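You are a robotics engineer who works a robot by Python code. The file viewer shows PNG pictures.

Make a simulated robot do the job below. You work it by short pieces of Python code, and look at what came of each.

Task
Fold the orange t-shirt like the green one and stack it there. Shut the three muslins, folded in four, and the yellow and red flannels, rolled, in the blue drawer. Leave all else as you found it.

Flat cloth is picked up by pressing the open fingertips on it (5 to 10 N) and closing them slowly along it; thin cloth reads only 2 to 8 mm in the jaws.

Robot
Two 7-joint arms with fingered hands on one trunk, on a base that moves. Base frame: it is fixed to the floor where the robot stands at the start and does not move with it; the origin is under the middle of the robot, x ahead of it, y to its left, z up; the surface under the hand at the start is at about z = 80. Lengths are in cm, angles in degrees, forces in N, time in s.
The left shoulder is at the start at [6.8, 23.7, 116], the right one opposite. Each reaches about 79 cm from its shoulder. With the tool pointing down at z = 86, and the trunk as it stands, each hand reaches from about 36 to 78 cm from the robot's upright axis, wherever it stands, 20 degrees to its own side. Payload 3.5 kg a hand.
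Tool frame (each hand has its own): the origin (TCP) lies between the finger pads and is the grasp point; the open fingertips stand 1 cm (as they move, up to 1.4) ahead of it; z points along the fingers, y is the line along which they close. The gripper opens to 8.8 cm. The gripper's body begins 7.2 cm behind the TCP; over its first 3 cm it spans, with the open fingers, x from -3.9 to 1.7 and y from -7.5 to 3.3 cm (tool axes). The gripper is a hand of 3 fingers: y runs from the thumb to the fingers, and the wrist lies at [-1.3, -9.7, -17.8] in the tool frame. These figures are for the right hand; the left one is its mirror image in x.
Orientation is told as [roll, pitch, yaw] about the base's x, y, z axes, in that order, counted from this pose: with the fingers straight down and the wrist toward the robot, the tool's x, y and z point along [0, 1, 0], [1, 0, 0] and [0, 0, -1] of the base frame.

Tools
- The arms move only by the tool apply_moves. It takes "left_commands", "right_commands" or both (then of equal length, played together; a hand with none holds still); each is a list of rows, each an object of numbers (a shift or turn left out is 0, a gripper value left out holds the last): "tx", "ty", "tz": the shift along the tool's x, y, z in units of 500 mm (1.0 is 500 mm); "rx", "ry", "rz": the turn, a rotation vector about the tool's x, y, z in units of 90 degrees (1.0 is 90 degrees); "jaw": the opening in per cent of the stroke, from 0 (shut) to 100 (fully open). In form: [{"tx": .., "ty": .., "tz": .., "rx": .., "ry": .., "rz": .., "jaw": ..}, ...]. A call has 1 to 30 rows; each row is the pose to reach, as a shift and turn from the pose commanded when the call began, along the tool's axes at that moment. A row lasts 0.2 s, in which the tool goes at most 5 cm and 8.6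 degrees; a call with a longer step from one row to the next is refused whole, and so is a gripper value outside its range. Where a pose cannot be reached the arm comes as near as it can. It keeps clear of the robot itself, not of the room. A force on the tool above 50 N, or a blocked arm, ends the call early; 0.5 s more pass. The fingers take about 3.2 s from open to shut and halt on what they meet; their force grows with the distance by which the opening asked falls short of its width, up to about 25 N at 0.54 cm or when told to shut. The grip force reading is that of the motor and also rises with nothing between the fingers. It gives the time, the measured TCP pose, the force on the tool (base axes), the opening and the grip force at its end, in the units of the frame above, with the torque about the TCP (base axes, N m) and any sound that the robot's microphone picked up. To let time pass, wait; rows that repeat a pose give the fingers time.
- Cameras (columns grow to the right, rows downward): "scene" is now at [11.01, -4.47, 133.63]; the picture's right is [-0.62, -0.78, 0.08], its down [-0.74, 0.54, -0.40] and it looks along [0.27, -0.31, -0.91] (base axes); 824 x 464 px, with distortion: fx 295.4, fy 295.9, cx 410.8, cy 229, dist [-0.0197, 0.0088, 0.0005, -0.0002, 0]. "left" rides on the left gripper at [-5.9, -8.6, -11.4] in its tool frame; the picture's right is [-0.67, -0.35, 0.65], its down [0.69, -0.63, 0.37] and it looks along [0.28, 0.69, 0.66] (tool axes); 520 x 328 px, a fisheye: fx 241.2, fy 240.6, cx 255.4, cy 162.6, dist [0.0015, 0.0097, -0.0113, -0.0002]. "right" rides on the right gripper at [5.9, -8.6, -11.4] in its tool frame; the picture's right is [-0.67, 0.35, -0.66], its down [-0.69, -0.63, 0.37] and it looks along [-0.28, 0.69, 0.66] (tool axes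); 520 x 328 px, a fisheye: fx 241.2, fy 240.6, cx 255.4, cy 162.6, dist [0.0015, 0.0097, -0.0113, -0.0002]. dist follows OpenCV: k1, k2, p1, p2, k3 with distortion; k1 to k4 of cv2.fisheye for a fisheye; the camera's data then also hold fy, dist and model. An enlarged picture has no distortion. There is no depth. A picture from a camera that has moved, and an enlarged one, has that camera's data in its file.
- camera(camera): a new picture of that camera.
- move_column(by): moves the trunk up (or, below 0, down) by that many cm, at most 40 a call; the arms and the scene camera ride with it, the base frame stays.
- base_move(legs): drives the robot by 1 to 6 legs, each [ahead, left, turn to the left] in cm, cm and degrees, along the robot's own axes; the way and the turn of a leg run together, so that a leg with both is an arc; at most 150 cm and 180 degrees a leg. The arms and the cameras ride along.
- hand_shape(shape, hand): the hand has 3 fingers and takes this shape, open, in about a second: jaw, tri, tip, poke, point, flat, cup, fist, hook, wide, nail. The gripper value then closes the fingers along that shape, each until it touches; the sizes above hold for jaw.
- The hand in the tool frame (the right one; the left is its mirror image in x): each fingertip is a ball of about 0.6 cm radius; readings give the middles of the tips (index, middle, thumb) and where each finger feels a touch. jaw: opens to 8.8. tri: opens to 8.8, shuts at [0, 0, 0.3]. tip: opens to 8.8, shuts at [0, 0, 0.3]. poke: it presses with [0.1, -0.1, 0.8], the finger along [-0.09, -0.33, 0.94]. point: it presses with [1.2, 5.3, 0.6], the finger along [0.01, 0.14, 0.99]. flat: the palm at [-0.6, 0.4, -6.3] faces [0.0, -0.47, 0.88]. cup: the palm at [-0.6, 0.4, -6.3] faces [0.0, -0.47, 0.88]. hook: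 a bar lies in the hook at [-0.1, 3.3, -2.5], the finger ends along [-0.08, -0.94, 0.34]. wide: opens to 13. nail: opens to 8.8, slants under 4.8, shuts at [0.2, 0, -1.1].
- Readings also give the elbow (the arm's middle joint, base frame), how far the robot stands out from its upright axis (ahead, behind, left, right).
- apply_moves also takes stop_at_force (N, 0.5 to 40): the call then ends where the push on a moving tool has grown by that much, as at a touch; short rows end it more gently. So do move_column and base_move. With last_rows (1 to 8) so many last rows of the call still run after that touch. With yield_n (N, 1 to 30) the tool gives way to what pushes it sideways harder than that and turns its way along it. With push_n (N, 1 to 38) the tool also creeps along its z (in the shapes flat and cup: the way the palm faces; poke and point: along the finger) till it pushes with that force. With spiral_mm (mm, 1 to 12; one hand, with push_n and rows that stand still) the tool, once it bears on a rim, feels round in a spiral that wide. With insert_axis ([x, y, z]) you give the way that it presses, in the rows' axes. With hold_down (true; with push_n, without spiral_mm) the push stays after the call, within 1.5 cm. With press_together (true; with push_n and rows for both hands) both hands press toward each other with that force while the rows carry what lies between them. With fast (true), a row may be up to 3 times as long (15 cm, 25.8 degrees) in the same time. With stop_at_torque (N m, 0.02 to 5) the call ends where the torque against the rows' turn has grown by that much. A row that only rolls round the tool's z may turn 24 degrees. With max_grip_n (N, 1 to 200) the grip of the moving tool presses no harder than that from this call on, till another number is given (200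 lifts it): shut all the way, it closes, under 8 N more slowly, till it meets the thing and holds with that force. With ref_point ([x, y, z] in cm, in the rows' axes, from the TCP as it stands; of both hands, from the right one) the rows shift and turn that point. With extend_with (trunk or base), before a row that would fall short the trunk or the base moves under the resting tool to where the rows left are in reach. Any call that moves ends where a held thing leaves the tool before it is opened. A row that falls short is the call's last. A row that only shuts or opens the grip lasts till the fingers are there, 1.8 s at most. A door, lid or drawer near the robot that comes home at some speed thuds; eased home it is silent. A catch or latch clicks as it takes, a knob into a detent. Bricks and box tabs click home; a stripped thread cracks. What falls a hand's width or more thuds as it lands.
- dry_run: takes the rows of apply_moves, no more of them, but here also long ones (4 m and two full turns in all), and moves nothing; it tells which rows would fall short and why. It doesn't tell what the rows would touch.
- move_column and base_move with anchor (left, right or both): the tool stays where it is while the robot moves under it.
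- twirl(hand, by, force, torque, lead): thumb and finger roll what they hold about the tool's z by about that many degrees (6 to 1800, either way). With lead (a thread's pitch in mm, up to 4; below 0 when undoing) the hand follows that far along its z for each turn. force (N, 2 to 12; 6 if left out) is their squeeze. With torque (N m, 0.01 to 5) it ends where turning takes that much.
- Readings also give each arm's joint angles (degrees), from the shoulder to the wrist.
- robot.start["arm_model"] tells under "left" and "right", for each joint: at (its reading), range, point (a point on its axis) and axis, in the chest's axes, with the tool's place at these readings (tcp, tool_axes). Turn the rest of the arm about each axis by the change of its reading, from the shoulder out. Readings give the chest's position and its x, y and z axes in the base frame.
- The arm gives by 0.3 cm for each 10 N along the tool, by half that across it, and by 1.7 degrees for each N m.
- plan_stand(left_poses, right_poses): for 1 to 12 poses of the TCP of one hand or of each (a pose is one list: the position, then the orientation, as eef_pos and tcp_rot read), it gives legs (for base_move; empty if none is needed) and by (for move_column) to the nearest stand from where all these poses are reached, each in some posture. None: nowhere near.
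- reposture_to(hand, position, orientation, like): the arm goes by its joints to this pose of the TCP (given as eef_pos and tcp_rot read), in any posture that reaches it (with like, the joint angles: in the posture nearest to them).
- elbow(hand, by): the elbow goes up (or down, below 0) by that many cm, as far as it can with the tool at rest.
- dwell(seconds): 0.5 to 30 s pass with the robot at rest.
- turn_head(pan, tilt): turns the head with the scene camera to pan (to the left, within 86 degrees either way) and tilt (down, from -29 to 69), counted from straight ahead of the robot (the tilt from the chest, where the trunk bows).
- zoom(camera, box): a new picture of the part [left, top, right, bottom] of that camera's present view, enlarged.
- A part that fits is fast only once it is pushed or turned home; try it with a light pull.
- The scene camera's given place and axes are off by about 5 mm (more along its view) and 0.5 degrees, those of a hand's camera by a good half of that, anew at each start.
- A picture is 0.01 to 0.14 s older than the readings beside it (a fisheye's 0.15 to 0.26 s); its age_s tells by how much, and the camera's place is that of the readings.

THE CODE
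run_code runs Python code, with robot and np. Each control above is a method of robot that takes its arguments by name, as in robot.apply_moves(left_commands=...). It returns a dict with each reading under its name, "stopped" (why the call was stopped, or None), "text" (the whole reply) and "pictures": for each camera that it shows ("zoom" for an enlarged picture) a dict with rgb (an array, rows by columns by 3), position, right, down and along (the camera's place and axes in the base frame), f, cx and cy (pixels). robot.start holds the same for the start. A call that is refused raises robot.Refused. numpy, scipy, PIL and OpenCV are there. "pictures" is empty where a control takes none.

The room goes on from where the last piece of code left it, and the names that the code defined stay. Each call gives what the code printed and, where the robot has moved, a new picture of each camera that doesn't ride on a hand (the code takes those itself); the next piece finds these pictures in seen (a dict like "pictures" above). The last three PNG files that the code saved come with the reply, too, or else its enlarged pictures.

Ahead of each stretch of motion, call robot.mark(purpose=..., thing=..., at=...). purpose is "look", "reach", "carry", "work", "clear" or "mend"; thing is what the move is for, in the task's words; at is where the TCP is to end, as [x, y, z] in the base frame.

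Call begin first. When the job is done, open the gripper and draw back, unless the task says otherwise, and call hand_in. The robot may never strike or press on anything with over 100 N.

Request:
begin()

```text
The code runs in /workdir/runs/start0.
t: 0.0
left_eef_pos: [28.03, -1.66, 80.44]
left_tcp_rot: [0.1, 0.0, 0.0]
left_contact_force: [0.0, 0.0, 0.0]
left_wrist_torque: [0.0, 0.0, 0.0]
left_opening: 8.78
left_grip_force: 0.0
left_shape: jaw
left_fingertips: [[-0.54, 4.84, 0.23], [0.87, 5.02, 0.31], [0.02, -4.95, 0.06]]
left_joint angles: [64.3, 17.4, -93.2, 126.0, 141.5, 144.1, -120.6]
left_elbow: [31.9, 24.9, 99.2]
right_eef_pos: [39.22, -40.66, 85.88]
right_tcp_rot: [0.0, 0.1, 0.1]
right_contact_force: [0.0, 0.0, 0.0]
right_wrist_torque: [0.0, 0.0, 0.0]
right_opening: 8.75
right_grip_force: 0.0
right_shape: jaw
right_fingertips: [[0.47, 4.9, 0.15], [-0.95, 5.03, 0.31], [0.05, -4.96, 0.11]]
right_joint angles: [0.5, 100.4, -23.8, 125.1, 50.9, -39.6, 74.9]
right_elbow: [8.1, -53.9, 119.1]
trunk travel left (down, up): [-23.3, 22.2]
robot x, y, heading: [-0.01, 0.04, 0.0]
stands out: [46.0, 23.0, 32.0, 61.0]
chest position: [1.18, -0.19, 115.62]
chest axes: [[0.9912, 0.0002, -0.1326], [0.0, 1.0, 0.0016], [0.1326, -0.0016, 0.9912]]
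head pan, tilt: [-38.5, 60.1]
at 0 s; pictures: scene
```

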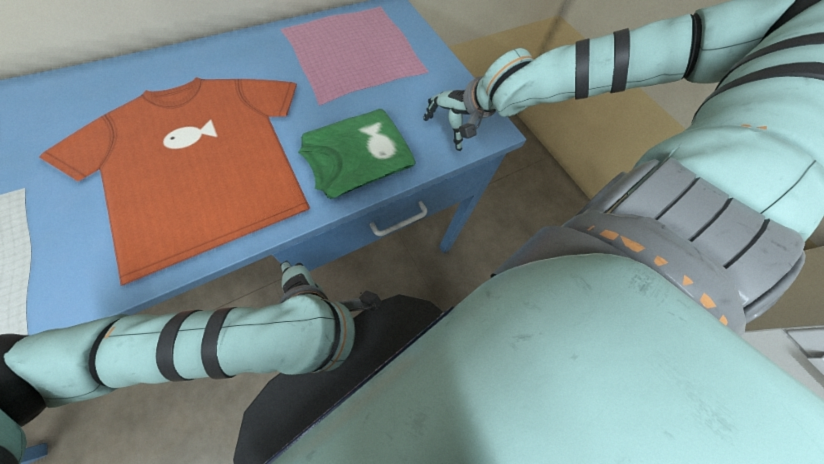

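```python
import json
print(robot.start.keys())
for k,v in robot.start.items():
    if k not in ('pictures','text'):
        print(k, v)
p=robot.start['pictures']['scene']
print({k:(v if k!='rgb' else v.shape) for k,v in p.items()})
from PIL import Image
for c in ['left','right']:
    r=robot.camera(camera=c)
    pp=r['pictures'][c]
    print({k:(v if k!='rgb' else v.shape) for k,v in pp.items()})
    Image.fromarray(pp['rgb']).save(f'{c}.png')
print([m for m in dir(robot) if not m.startswith('_')])
```

```text
dict_keys(['stopped', 'text', 't', 'left_eef_pos', 'left_tcp_rot', 'left_contact_force', 'left_wrist_torque', 'left_opening', 'left_grip_force', 'left_shape', 'left_fingertips', 'left_joint angles', 'left_elbow', 'right_eef_pos', 'right_tcp_rot', 'right_contact_force', 'right_wrist_torque', 'right_opening', 'right_grip_force', 'right_shape', 'right_fingertips', 'right_joint angles', 'right_elbow', 'trunk travel left (down, up)', 'robot x, y, heading', 'stands out', 'chest position', 'chest axes', 'head pan, tilt', 'pictures', 'arm_model'])
stopped None
t 0.0
left_eef_pos [28.03, -1.66, 80.44]
left_tcp_rot [0.1, 0.0, 0.0]
left_contact_force [0.0, 0.0, 0.0]
left_wrist_torque [0.0, 0.0, 0.0]
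left_opening 8.78
left_grip_force 0.0
left_shape jaw
left_fingertips [[-0.54, 4.84, 0.23], [0.87, 5.02, 0.31], [0.02, -4.95, 0.06]]
left_joint angles [64.3, 17.4, -93.2, 126.0, 141.5, 144.1, -120.6]
left_elbow [31.9, 24.9, 99.2]
right_eef_pos [39.22, -40.66, 85.88]
right_tcp_rot [0.0, 0.1, 0.1]
right_contact_force [0.0, 0.0, 0.0]
right_wrist_torque [0.0, 0.0, 0.0]
right_opening 8.75
right_grip_force 0.0
right_shape jaw
right_fingertips [[0.47, 4.9, 0.15], [-0.95, 5.03, 0.31], [0.05, -4.96, 0.11]]
right_joint angles [0.5, 100.4, -23.8, 125.1, 50.9, -39.6, 74.9]
right_elbow [8.1, -53.9, 119.1]
trunk travel left (down, up) [-23.3, 22.2]
robot x, y, heading [-0.01, 0.04, 0.0]
stands out [46.0, 23.0, 32.0, 61.0]
chest position [1.18, -0.19, 115.62]
chest axes [[0.9912, 0.0002, -0.1326], [0.0, 1.0, 0.0016], [0.1326, -0.0016, 0.9912]]
head pan, tilt [-38.5, 60.1]
arm_model {'left': {'at': [64.35, 17.38, -93.24, 125.96, 141.45, 144.09, -120.63], 'range': [[-66.0, 170.0], [-23.0, 147.0], [-147.0, 147.0], [2.0, 144.0], [-164.0, 164.0], [-164.0, 164.0], [-172.0, 172.0]], 'point': [[3.75, 17.49, 0.07], [5.54, 23.9, 1.14], [13.69, 25.07, -2.57], [32.65, 25.11, -12.23], [29.73, 16.17, -14.11], [19.1, -0.09, -14.83], [22.97, -0.1, -18.73]], 'axis': [[0.0004, -0.9558, -0.294], [0.4311, -0.2651, 0.8625], [-0.9023, -0.1303, 0.4109], [-0.4306, 0.3187, -0.8444], [0.5468, 0.8365, 0.0369], [0.1776, 0.4431, 0.8787], [-0.7036, 0.0016, 0.7106]], 'slides': [False, False, False, False, False, False, False], 'tcp': [31.09, -1.4, -31.14], 'tool_axes': [[0.0, 1.0, -0.0023], [0.9909, 0.0003, 0.1343], [0.1343, -0.0022, -0.991]]}, 'right': {'at': [0.49, 100.35, -23.81, 125.09, 50.92, -39.65, 74.88], 'range': [[-66.0, 170.0], [-23.0, 147.0], [-147.0, 147.0], [2.0, 144.0], [-164.0, 164.0], [-164.0, 164.0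], [-172.0, 172.0]], 'point': [[3.74, -17.11, 0.12], [3.76, -23.85, 0.13], [3.76, -32.74, 1.77], [6.42, -53.67, 4.47], [14.83, -51.47, 0.4], [29.45, -41.61, -7.78], [33.31, -41.62, -11.7]], 'axis': [[-0.0008, -0.9549, 0.2971], [-0.9999, -0.0024, -0.0103], [0.0004, -0.9834, 0.1813], [0.3939, 0.1668, 0.9039], [0.7519, 0.5072, -0.4213], [0.9465, -0.2237, 0.2327], [0.703, -0.0013, -0.7112]], 'slides': [False, False, False, False, False, False, False], 'tcp': [41.42, -40.38, -24.12], 'tool_axes': [[-0.0015, 1.0, -0.0033], [0.9911, 0.0019, 0.1334], [0.1334, -0.003, -0.9911]]}}
{'position': array([ 11.01,  -4.47, 133.63]), 'right': array([-0.617 , -0.7828,  0.0813]), 'down': array([-0.7386,  0.5403, -0.4032]), 'along': array([ 0.2717, -0.3088, -0.9115]), 'f': 295.4, 'cx': 410.8, 'cy': 229.0, 'fy': 295.9, 'dist': array([-0.0197,  0.0088,  0.0005, -0.0002,  0.    ]), 'model': 'radial', 'age_s': 0.083, 'rgb': (464, 824, 3)}
{'position': array([19.42, -7.48, 91.93]), 'right': array([-0.3487, -0.6694, -0.656 ]), 'down': array([-0.6293,  0.6859, -0.3654]), 'along': array([ 0.6946,  0.2854, -0.6604]), 'f': 241.2, 'cx': 255.4, 'cy': 162.6, 'fy': 240.6, 'dist': array([ 0.0015,  0.0097, -0.0113, -0.0002]), 'model': 'fisheye', 'age_s': 0.186, 'rgb': (328, 520, 3)}
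{'position': array([ 30.73, -34.85,  97.37]), 'right': array([ 0.3501, -0.6691,  0.6556]), 'down': array([-0.6289, -0.6866, -0.3648]), 'along': array([ 0.6941, -0.2846, -0.6612]), 'f': 241.2, 'cx': 255.4, 'cy': 162.6, 'fy': 240.6, 'dist': array([ 0.0015,  0.0097, -0.0113, -0.0002]), 'model': 'fisheye', 'age_s': 0.19, 'rgb': (328, 520, 3)}
['Refused', 'start']
at 0 s; pictures: left.png, right.png
```

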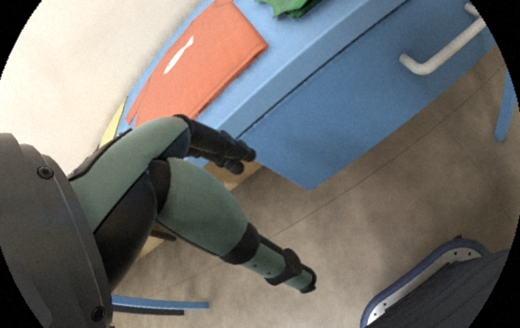

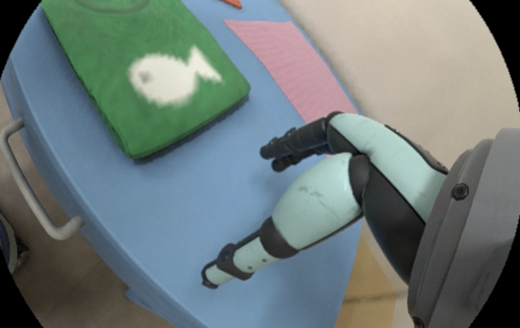

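```python
import cv2, pickle
from PIL import Image
PICS={}
PICS['s0']=robot.start['pictures']['scene']
def save(p,name,scale=1):
    im=Image.fromarray(p['rgb'])
    if scale!=1: im=im.resize((int(im.width*scale),int(im.height*scale)),Image.LANCZOS)
    im.save(name+'.png')
robot.mark(purpose='look',thing='table',at=[28.0,-1.7,80.4])
r=robot.turn_head(pan=0,tilt=42)
PICS['s1']=r['pictures']['scene'] if 'scene' in r['pictures'] else robot.camera(camera='scene')['pictures']['scene']
r=robot.turn_head(pan=45,tilt=42)
PICS['s2']=r['pictures']['scene'] if 'scene' in r['pictures'] else robot.camera(camera='scene')['pictures']['scene']
save(PICS['s1'],'s1',1.6);save(PICS['s2'],'s2',1.6)
print(r['text'])
```

```text
t: 3.0
left_eef_pos: [28.04, -1.68, 80.41]
left_tcp_rot: [0.1, 0.1, 0.0]
left_contact_force: [0.3, 2.1, 0.0]
left_wrist_torque: [-0.25, 0.05, -0.14]
left_opening: 8.78
left_grip_force: 0.1
left_shape: jaw
left_fingertips: [[-0.54, 4.84, 0.23], [0.87, 5.02, 0.31], [0.02, -4.95, 0.06]]
left_joint angles: [64.3, 17.3, -93.2, 125.8, 141.5, 144.0, -120.7]
left_elbow: [31.9, 24.9, 99.2]
right_eef_pos: [39.21, -40.66, 85.91]
right_tcp_rot: [0.1, 0.1, 0.1]
right_contact_force: [0.3, 0.1, -0.3]
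right_wrist_torque: [-0.02, -0.03, -0.08]
right_opening: 8.78
right_grip_force: 0.1
right_shape: jaw
right_fingertips: [[0.47, 4.9, 0.15], [-0.95, 5.03, 0.31], [0.05, -4.96, 0.11]]
right_joint angles: [0.5, 100.5, -23.8, 125.1, 51.1, -39.5, 74.8]
right_elbow: [8.2, -53.9, 119.2]
trunk travel left (down, up): [-23.3, 22.2]
robot x, y, heading: [-0.01, 0.04, 0.0]
stands out: [46.0, 23.0, 32.0, 61.0]
chest position: [1.19, -0.18, 115.62]
chest axes: [[0.9912, 0.0002, -0.1327], [0.0, 1.0, 0.0016], [0.1327, -0.0016, 0.9912]]
head pan, tilt: [45.0, 41.9]
at 3 s; pictures: scene, s1.png, s2.png
```

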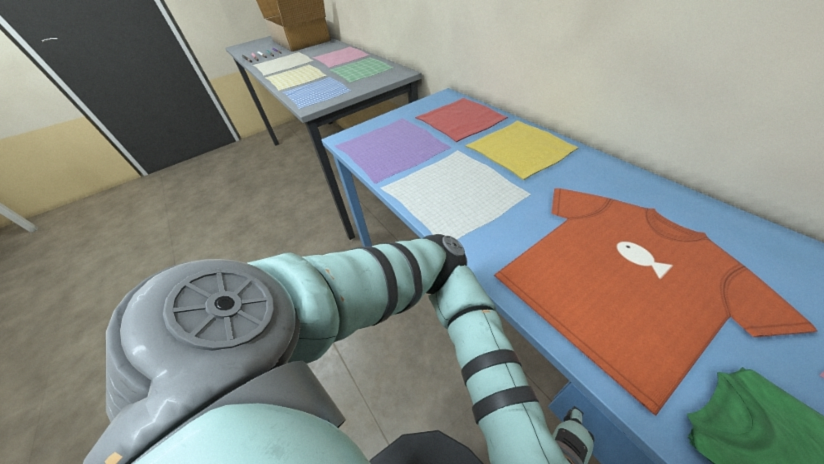

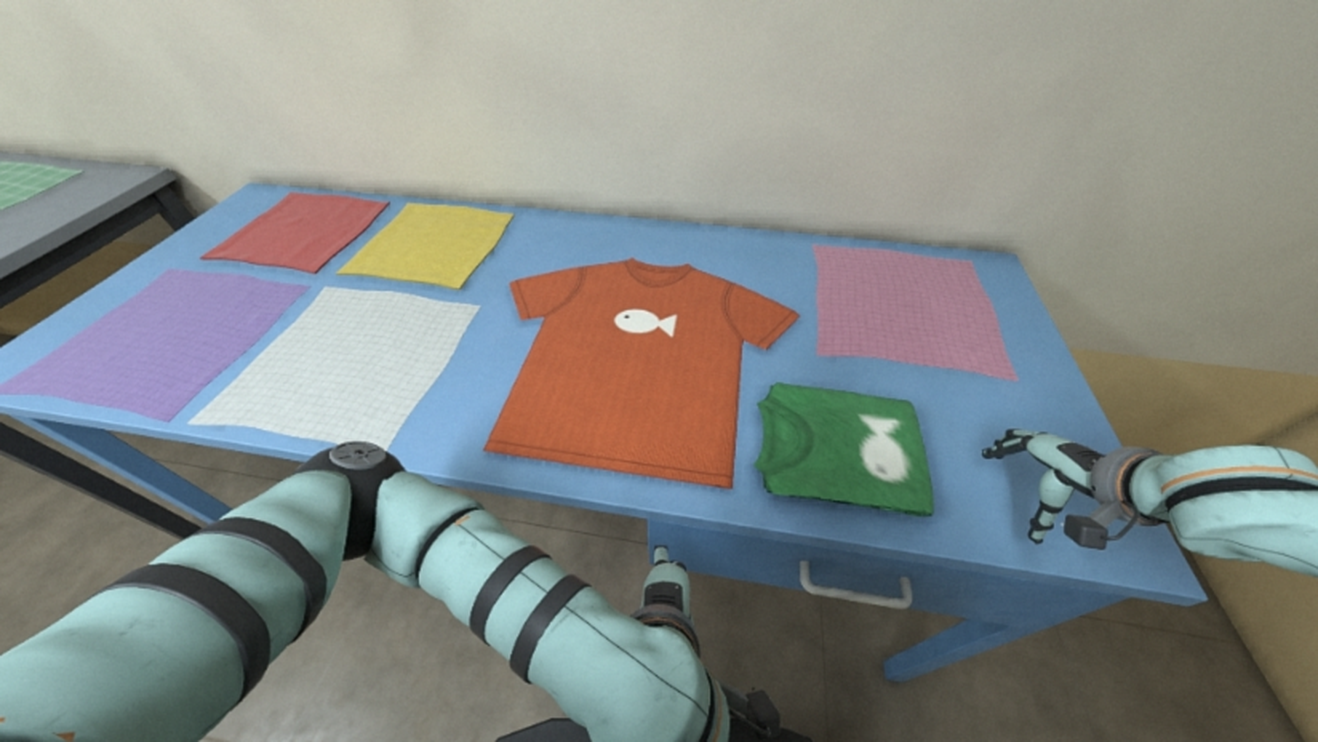

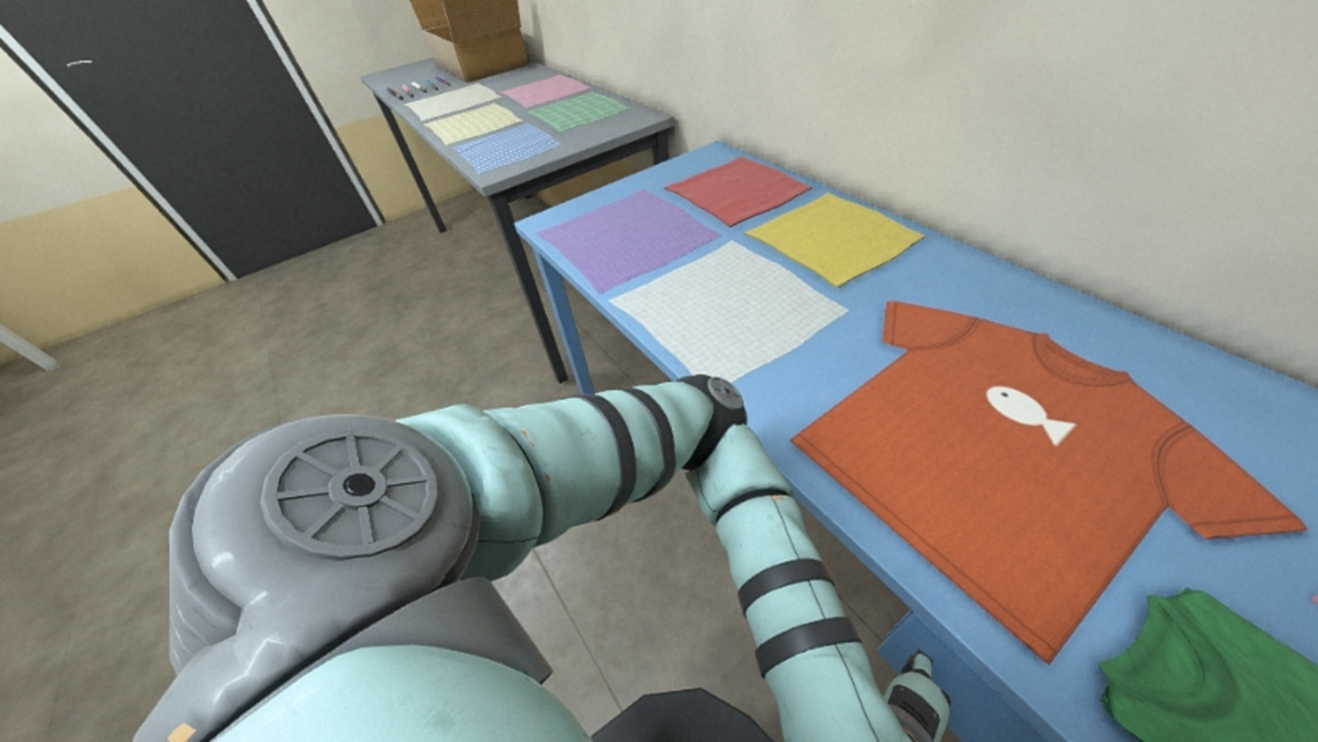

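```python
def proj(p,P):
    P=np.atleast_2d(np.asarray(P,float))
    d=P-p['position']
    X=np.stack([d@p['right'],d@p['down'],d@p['along']],-1)
    fy=p.get('fy',p['f'])
    z=np.maximum(X[:,2],1e-6)
    a=X[:,0]/z;b=X[:,1]/z
    m=p.get('model')
    if m=='fisheye':
        k=p['dist'];rr=np.hypot(X[:,0],X[:,1]);th=np.arctan2(rr,X[:,2])
        td=th*(1+k[0]*th**2+k[1]*th**4+k[2]*th**6+k[3]*th**8)
        s=td/np.maximum(rr,1e-9)
        u=p['f']*X[:,0]*s+p['cx'];v=fy*X[:,1]*s+p['cy']
        bad=th>1.35
    elif m=='radial':
        k1,k2,p1,p2,k3=p['dist'];r2=a*a+b*b
        s=1+k1*r2+k2*r2**2+k3*r2**3
        u=p['f']*(a*s+2*p1*a*b+p2*(r2+2*a*a))+p['cx'];v=fy*(b*s+p1*(r2+2*b*b)+2*p2*a*b)+p['cy']
        bad=X[:,2]<=0
    else:
        u=p['f']*a+p['cx'];v=fy*b+p['cy'];bad=X[:,2]<=0
    u=np.where(bad,-1e4,u);v=np.where(bad,-1e4,v)
    return np.stack([u,v],-1)
def ray(p,u,v):
    fy=p.get('fy',p['f']);m=p.get('model')
    K=np.array([[p['f'],0,p['cx']],[0,fy,p['cy']],[0,0,1.]])
    pt=np.array([[[u,v]]],float)
    if m=='fisheye':
        a,b=cv2.fisheye.undistortPoints(pt,K,np.array(p['dist'],float))[0,0]
    elif m=='radial':
        a,b=cv2.undistortPoints(pt,K,np.array(p['dist'],float))[0,0]
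    else:
        a=(u-p['cx'])/p['f'];b=(v-p['cy'])/fy
    d=a*p['right']+b*p['down']+p['along']
    return d/np.linalg.norm(d)
def hit(p,u,v,z=80.0):
    d=ray(p,u,v);t=(z-p['position'][2])/d[2]
    return p['position']+t*d
def tri(obs):
    A=np.zeros((3,3));b=np.zeros(3)
    for p,u,v in obs:
        d=ray(p,u,v);M=np.eye(3)-np.outer(d,d);A+=M;b+=M@p['position']
    return np.linalg.solve(A,b)
def topmap(p,x0,x1,y0,y1,z=80.0,res=10,name=None,grid=5,marks=()):
    # up = +x, left = +y
    H=int((x1-x0)*res);W=int((y1-y0)*res)
    xs=x1-(np.arange(H)+.5)/res;ys=y1-(np.arange(W)+.5)/res
    XX,YY=np.meshgrid(xs,ys,indexing='ij')
    uv=proj(p,np.stack([XX.ravel(),YY.ravel(),np.full(XX.size,z)],-1)).astype(np.float32)
    im=cv2.remap(p['rgb'],uv[:,0].reshape(H,W),uv[:,1].reshape(H,W),cv2.INTER_CUBIC)
    raw=im.copy()
    if grid:
        ov=im.copy()
        for x in np.arange(np.ceil(x0/grid)*grid,x1,grid):
            r_=int((x1-x)*res);cv2.line(ov,(0,r_),(W,r_),(0,0,0),1)
        for y in np.arange(np.ceil(y0/grid)*grid,y1,grid):
            c=int((y1-y)*res);cv2.line(ov,(c,0),(c,H),(0,0,0),1)
        im=cv2.addWeighted(ov,.25,im,.75,0)
        for x in np.arange(np.ceil(x0/grid)*grid,x1,grid):
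            r_=int((x1-x)*res);cv2.putText(im,f'{x:g}',(2,r_-2),0,.42,(255,255,0),1,cv2.LINE_AA)
        for y in np.arange(np.ceil(y0/grid)*grid,y1,grid):
            c=int((y1-y)*res);cv2.putText(im,f'{y:g}',(c+2,12),0,.42,(255,255,0),1,cv2.LINE_AA)
    for m in marks:
        cv2.drawMarker(im,(int((y1-m[1])*res),int((x1-m[0])*res)),(255,0,255),cv2.MARKER_CROSS,10,1)
    if name: Image.fromarray(im).save(name+'.png')
    return raw
topmap(PICS['s1'],15,115,-70,110,res=8,name='m1')
r=robot.zoom(camera='scene',box=[220,10,430,130]);save(r['pictures']['zoom'],'z1')
r=robot.zoom(camera='scene',box=[320,85,600,245]);save(r['pictures']['zoom'],'z2');PICS['z2']=r['pictures']['zoom']
print({k:(v if k!='rgb' else v.shape) for k,v in PICS['z2'].items()})
```

```text
{'position': array([ 12.08,   5.89, 136.  ]), 'right': array([ 0.7014, -0.7064, -0.095 ]), 'down': array([-0.5666, -0.4717, -0.6756]), 'along': array([ 0.4324,  0.5277, -0.7311]), 'f': 842.1, 'cx': 269.7, 'cy': 414.1, 'age_s': 0.079, 'rgb': (460, 824, 3)}
at 3 s; pictures: m1.png, z1.png, z2.png
```

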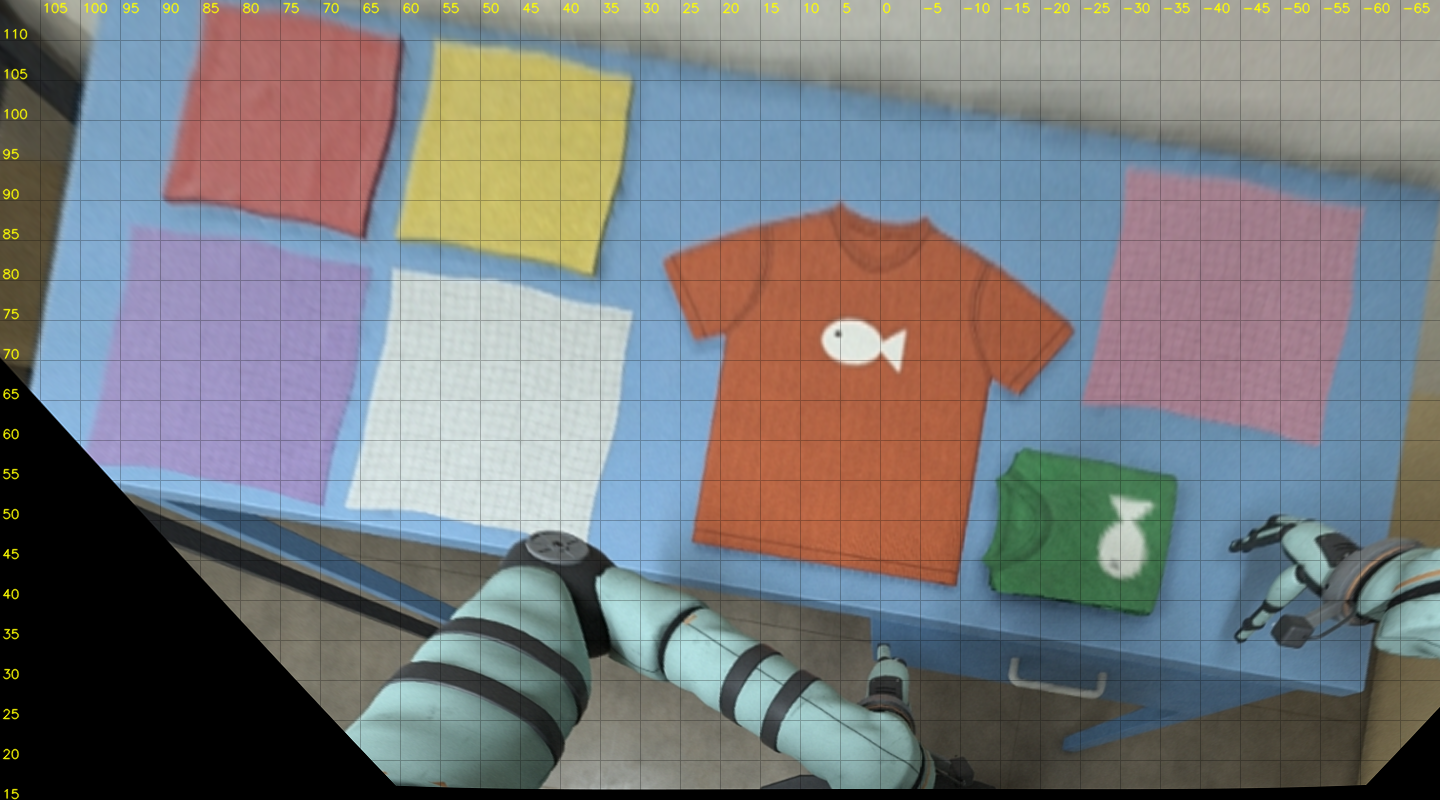

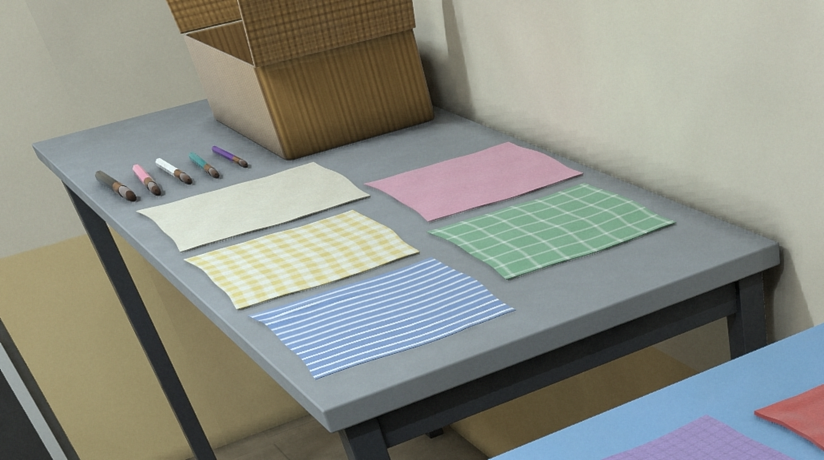

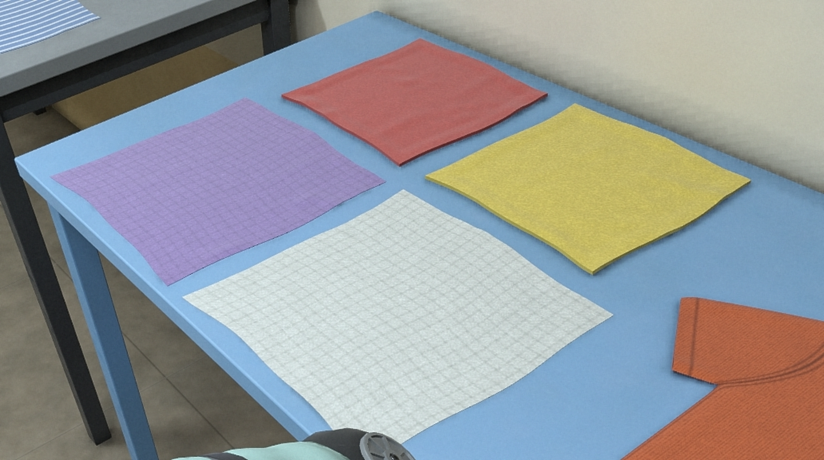

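```python
robot.mark(purpose='look',thing='green t-shirt',at=[39.2,-40.7,85.9])
r=robot.turn_head(pan=-10,tilt=48)
PICS['s3']=robot.camera(camera='scene')['pictures']['scene']
p=PICS['s3']
def zoomat(P,half,name,cam='scene',p=None):
    if p is None: p=robot.camera(camera=cam)['pictures'][cam]
    u,v=proj(p,P)[0]
    H,W=p['rgb'].shape[:2]
    hw=half;hh=half*H/W
    u=np.clip(u,hw,W-hw);v=np.clip(v,hh,H-hh)
    z=robot.zoom(camera=cam,box=[float(u-hw),float(v-hh),float(u+hw),float(v+hh)])['pictures']['zoom']
    if name: save(z,name,1.5)
    return z
PICS['g1']=zoomat([48,-24,81],100,'g1')
PICS['g2']=zoomat([48,-24,81],130,'g2',cam='right')
PICS['g3']=zoomat([44,-16,81],90,'g3',cam='left')
```

```text
at 5 s; pictures: scene, g1.png, g2.png, g3.png
```

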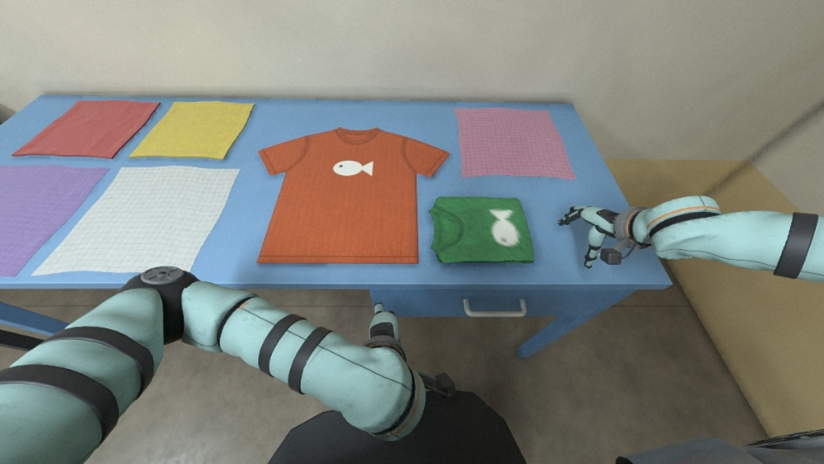

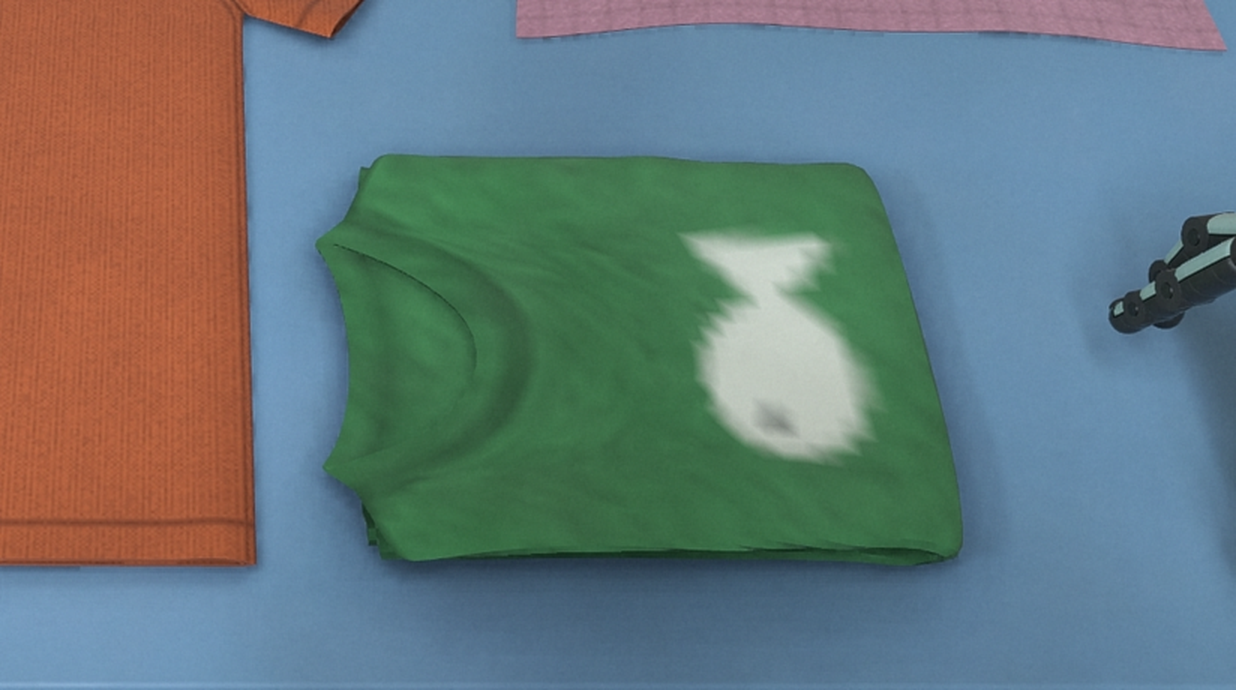

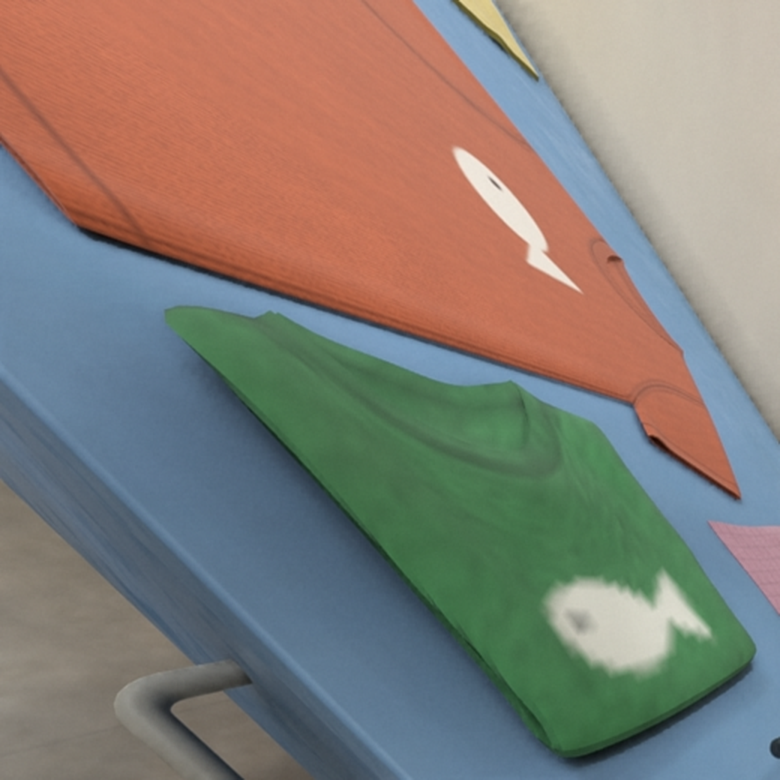

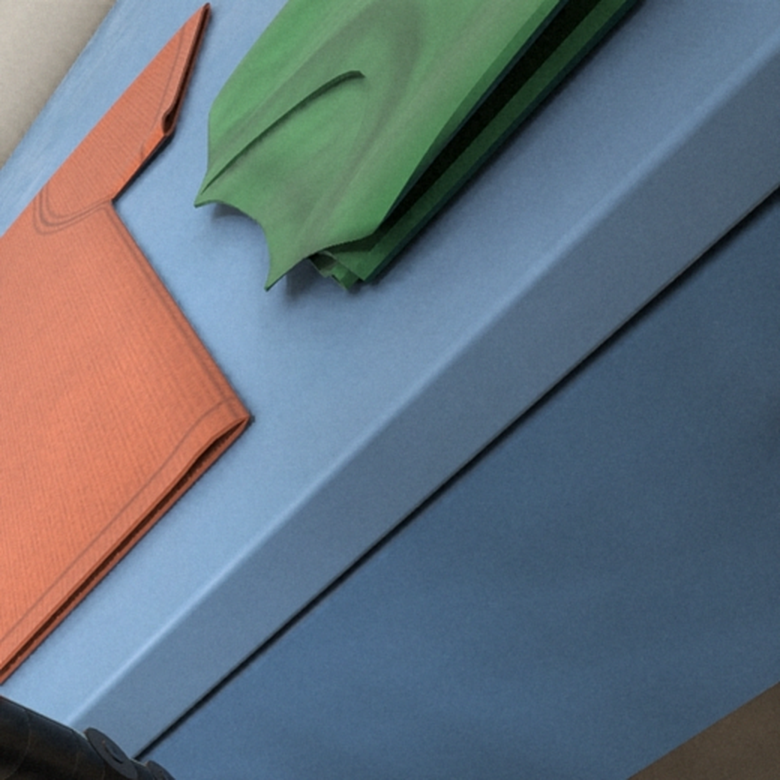

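```python
g1,g2,g3=PICS['g1'],PICS['g2'],PICS['g3']
# orange hem right corner
print(tri([(g1,256/1.5,564/1.5),(g2,80/1.5,228/1.5),(g3,251/1.5,419/1.5)]))
print(tri([(g1,256/1.5,564/1.5),(g3,251/1.5,419/1.5)]))
# armpit
print(tri([(g1,243/1.5,12/1.5),(g2,634/1.5,402/1.5),(g3,113/1.5,202/1.5)]))
# collar tips of green
print(tri([(g1,323/1.5,467/1.5),(g3,268/1.5,290/1.5),(g2,165/1.5,312/1.5)]))
print(tri([(g1,316/1.5,244/1.5),(g3,195/1.5,205/1.5),(g2,513/1.5,381/1.5)]))
# green eye
print(tri([(g1,773/1.5,418/1.5),(g2,580/1.5,620/1.5)]))
p=PICS['s3']
for uv in [(672,285),(572,102),(42,96),(0,283),(300,282)]:
    print(uv,hit(p,*uv))
```

```text
[42.18802655 -9.82002134 80.31552674]
[41.49598016 -9.72340333 80.63037751]
[ 67.80074412 -14.40576758  80.4529712 ]
[ 43.39016567 -12.54765398  81.31420854]
[ 54.74327914 -14.65070867  81.14609199]
[ 44.23520655 -28.61475109  81.66464627]
(672, 285) [ 28.4395095  -59.95451063  80.        ]
(572, 102) [ 92.14631166 -70.64531485  80.        ]
(42, 96) [118.97954827  96.21383091  80.        ]
(0, 283) [50.93018949 71.77683153 80.        ]
(300, 282) [41.59911648 14.68583273 80.        ]
at 5 s; pictures: none, as the robot has not moved
```

```python
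TH=np.radians(-9.4)
RT=np.array([[np.cos(TH),-np.sin(TH),0],[np.sin(TH),np.cos(TH),0],[0,0,1]])  # table->base
OT=np.zeros(3)
def B(P): return np.asarray(P,float)@RT.T+OT
def T(P): return (np.asarray(P,float)-OT)@RT
def inT(p):
    q=dict(p);q['position']=T(p['position'])
    for k in ('right','down','along'): q[k]=np.asarray(p[k])@RT
    return q
def tmap(p,*a,**k): return topmap(inT(p),*a,**k)
def thit(p,u,v,z=80): return T(hit(p,u,v,z))
tmap(PICS['s3'],30,105,-60,40,z=80.3,res=14,name='m1')
tmap(PICS['s2'],30,105,30,120,z=80.3,res=14,name='m2')
PICS['d1']=zoomat([32,-20,74],130,'d1')
```

```text
at 5 s; pictures: m1.png, m2.png, d1.png
```

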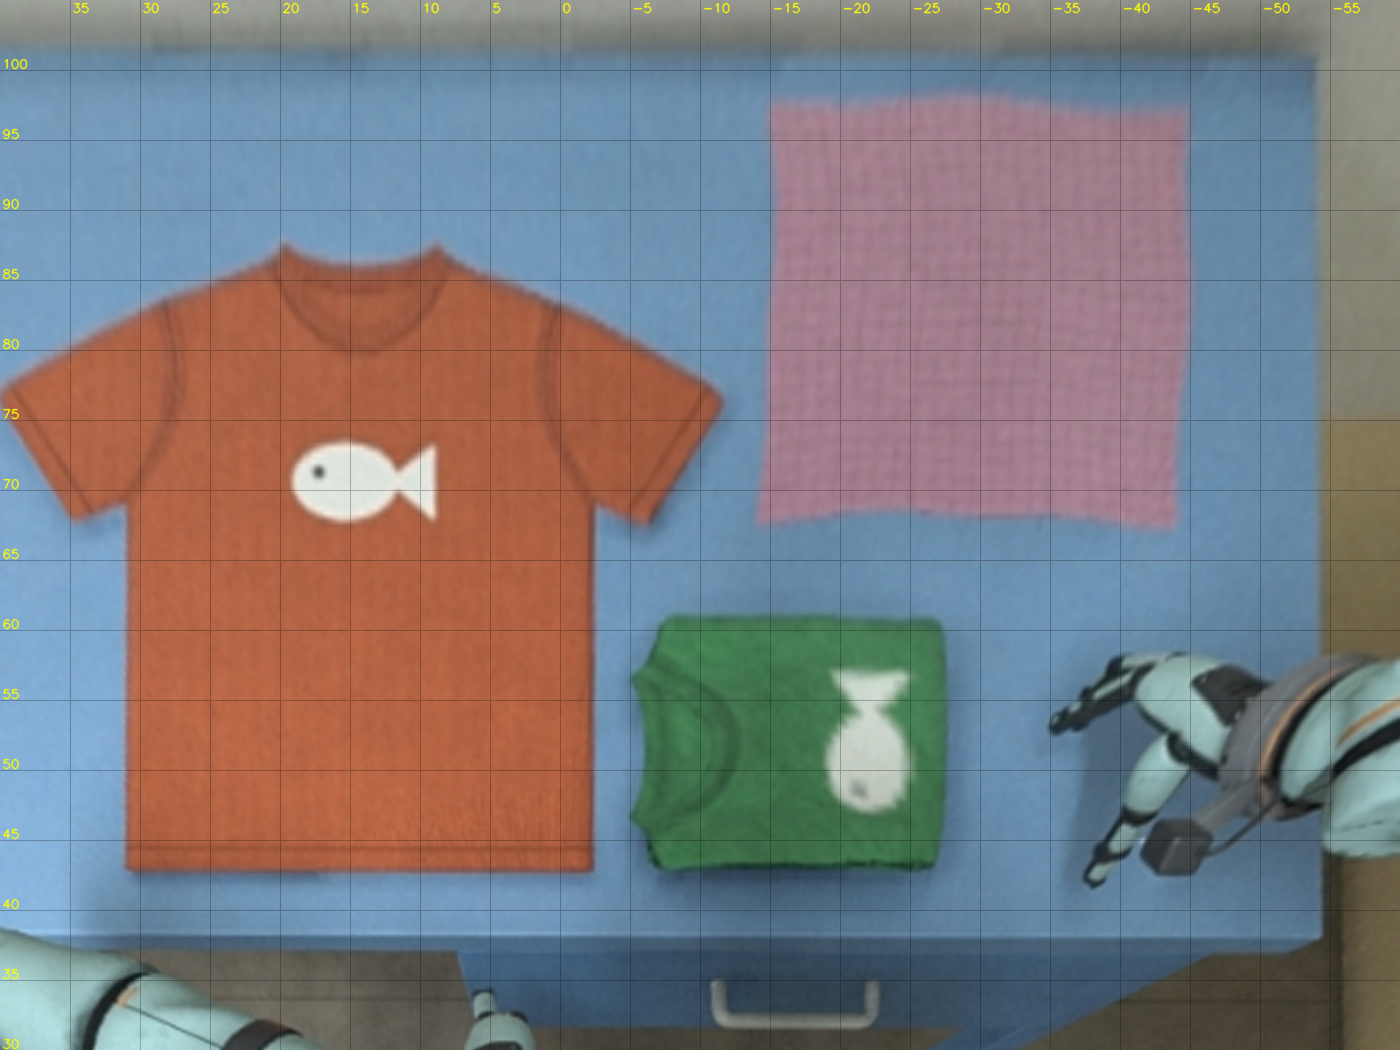

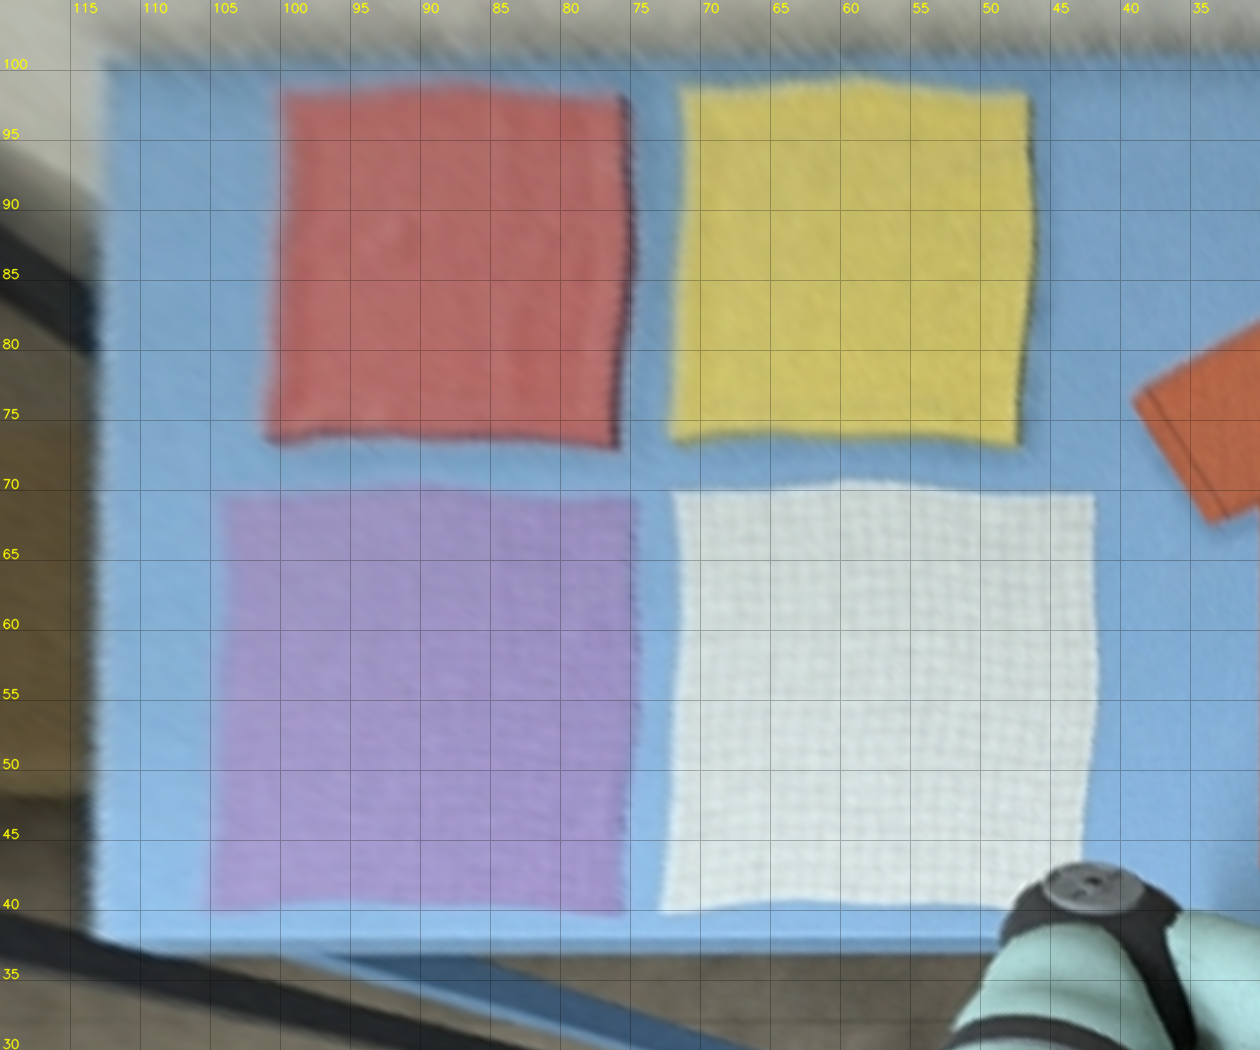

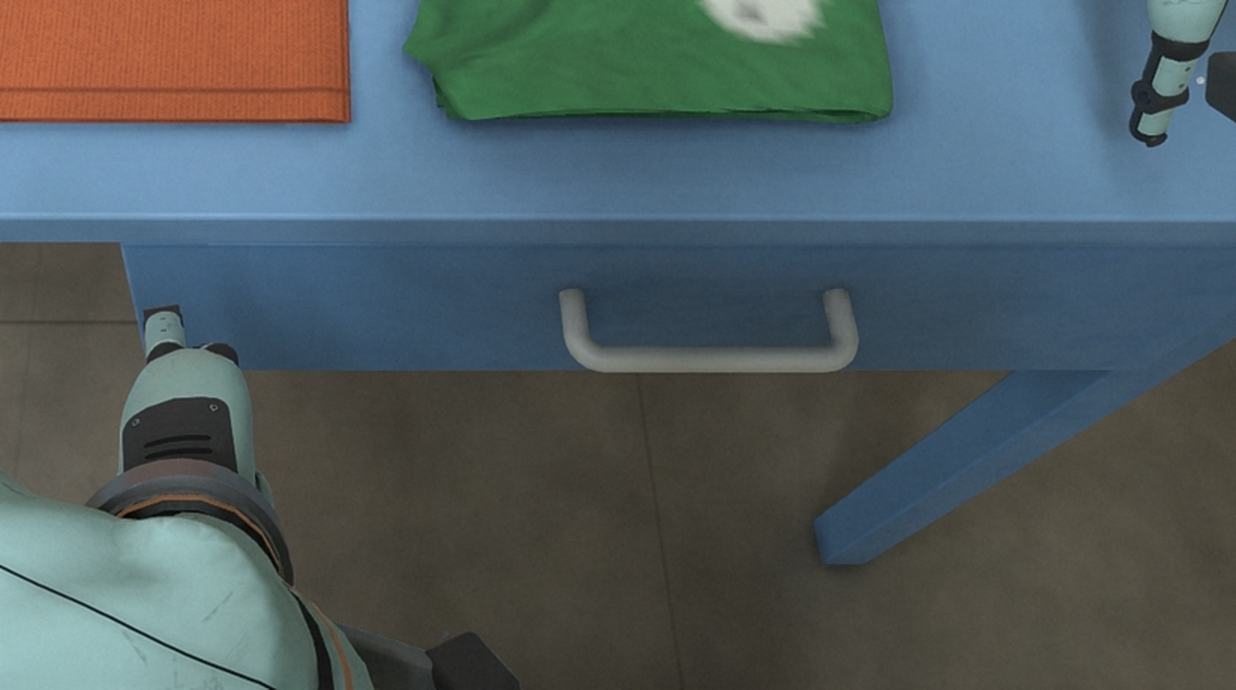

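```python
import time
from scipy.spatial.transform import Rotation as Rot, Slerp
from scipy.optimize import least_squares
R0=np.array([[0,1,0],[1,0,0],[0,0,-1.]]).T
def rpy2R(r): return Rot.from_euler('xyz',r,degrees=True).as_matrix()@R0
def R2rpy(R): return Rot.from_matrix(R@R0.T).as_euler('xyz',degrees=True)
AM=robot.start['arm_model']
def _rot(a,t):
    K=np.array([[0,-a[2],a[1]],[a[2],0,-a[0]],[-a[1],a[0],0]])
    return np.eye(3)+np.sin(t)*K+(1-np.cos(t))*K@K
MD={}
for h in AM:
    m=AM[h];ax=np.array(m['axis']);ax/=np.linalg.norm(ax,axis=1)[:,None]
    MD[h]=dict(at=np.array(m['at']),rg=np.array(m['range']),pt=np.array(m['point']),ax=ax,tcp=np.array(m['tcp']),R=Rot.from_matrix(np.array(m['tool_axes']).T).as_matrix())
def fk(h,q,full=False):
    m=MD[h];R=np.eye(3);t=np.zeros(3);pts=[];axs=[]
    for i in range(7):
        pts.append(R@m['pt'][i]+t);axs.append(R@m['ax'][i])
        Ri=_rot(m['ax'][i],np.radians(q[i]-m['at'][i]));ti=m['pt'][i]-Ri@m['pt'][i]
        t=R@ti+t;R=R@Ri
    P=R@m['tcp']+t;Rr=R@m['R']
    return (P,Rr,np.array(pts),np.array(axs)) if full else (P,Rr)
def ik(h,P,R,q0,it=60,marg=3):
    m=MD[h];q=np.array(q0,float);lo=m['rg'][:,0]+marg;hi=m['rg'][:,1]-marg
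    for k in range(it):
        p,Rr,pts,axs=fk(h,q,True)
        e=np.r_[P-p,20*Rot.from_matrix(R@Rr.T).as_rotvec()]
        if np.linalg.norm(e)<.02: break
        J=np.r_[np.cross(axs,p-pts).T,20*axs.T]
        act=np.ones(7,bool)
        for _ in range(3):
            Ja=J*act
            dq=Ja.T@np.linalg.solve(Ja@Ja.T+4*np.eye(6),e)
            bad=((q<=lo+1e-6)&(dq<0))|((q>=hi-1e-6)&(dq>0))
            if not bad.any(): break
            act&=~bad
        dq=np.degrees(dq);s=np.abs(dq).max()
        if s>15: dq*=15/s
        q=np.clip(q+dq,lo,hi)
    return q,np.linalg.norm(e)
ST=dict(robot.start)
def chest(st=None):
    st=st or ST
    return np.array(st['chest position']),np.array(st['chest axes']).T
for h in ('left','right'):
    c,Rc=chest();P,R=fk(h,ST[h+'_joint angles']);print(c+Rc@P,R2rpy(Rc@R))
def Rt(yaw=0,tx=0,ty=0):
    # orientation in table frame: yaw about z, then tilts about the tool's own x and y
    return Rot.from_euler('z',yaw,degrees=True).as_matrix()@R0@Rot.from_euler('YX',[ty,tx],degrees=True).as_matrix()
def pose6(P,R): return [float(a) for a in list(B(P))+list(R2rpy(RT@R))]
for yr,ty in [(0,0),(90,0),(90,30),(90,-30),(45,0)]:
    R=Rt(yr,0,ty)
    print(yr,ty,np.round(R[:,2],2),robot.plan_stand(left_poses=[pose6([45,23,80.5],Rt(-90))],right_poses=[pose6([84,23,80.5],R)]))
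```

```text
[27.83385805 -1.52320888 80.62616128] [-0.06643714 -0.00220414  0.06808042]
[ 39.05425506 -40.51958786  86.1859696 ] [-0.07921787 -0.0854026   0.12804918]
0 0 [ 0.  0. -1.] {'stopped': None, 'text': 'legs: [[22.5, 22.5, 0.0]]\nby: -10.0', 'legs': [[22.5, 22.5, 0.0]], 'by': -10.0, 'pictures': {}}
90 0 [ 0.  0. -1.] {'stopped': None, 'text': 'legs: [[30.0, 22.5, 0.0], [0.0, 0.0, 15.0]]\nby: -10.0', 'legs': [[30.0, 22.5, 0.0], [0.0, 0.0, 15.0]], 'by': -10.0, 'pictures': {}}
90 30 [-0.5   0.   -0.87] {'stopped': None, 'text': 'legs: [[22.5, 7.5, 0.0], [0.0, 0.0, 60.0]]\nby: -10.0', 'legs': [[22.5, 7.5, 0.0], [0.0, 0.0, 60.0]], 'by': -10.0, 'pictures': {}}
90 -30 [ 0.5  -0.   -0.87] {'stopped': None, 'text': 'legs: [[22.5, 22.5, 0.0]]\nby: -10.0', 'legs': [[22.5, 22.5, 0.0]], 'by': -10.0, 'pictures': {}}
45 0 [ 0.  0. -1.] {'stopped': None, 'text': 'legs: [[15.0, 7.5, 0.0], [0.0, 0.0, 15.0]]\nby: -20.0', 'legs': [[15.0, 7.5, 0.0], [0.0, 0.0, 15.0]], 'by': -20.0, 'pictures': {}}
at 5 s; pictures: scene
```

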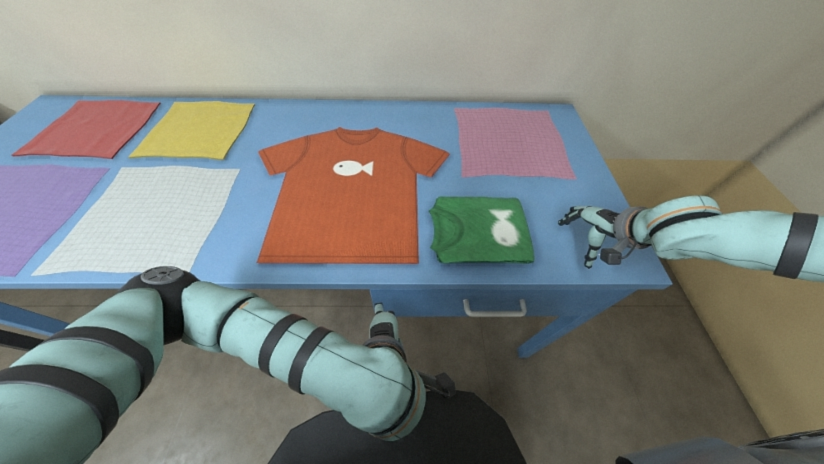

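```python
def crop(p,box,name,s=3):
    im=Image.fromarray(p['rgb']).crop(box);im=im.resize((im.width*s,im.height*s),Image.LANCZOS)
    a=np.array(im).astype(float);a=255*(a/255)**.6
    Image.fromarray(a.astype(np.uint8)).save(name+'.png')
crop(PICS['s0'],(200,260,560,464),'c0');crop(PICS['s3'],(230,340,590,464),'c1');
r=robot.camera(camera='left');PICS['l0']=r['pictures']['left'];crop(PICS['l0'],(260,150,520,328),'c2',4)
for k in ('s0','s1','s2','s3'): print(PICS[k]['position'])
```

```text
[ 11.01  -4.47 133.63]
[ 14.59  -0.21 135.65]
[ 12.08   5.89 136.  ]
[ 13.84  -1.64 134.85]
at 5 s; pictures: c0.png, c1.png, c2.png
```

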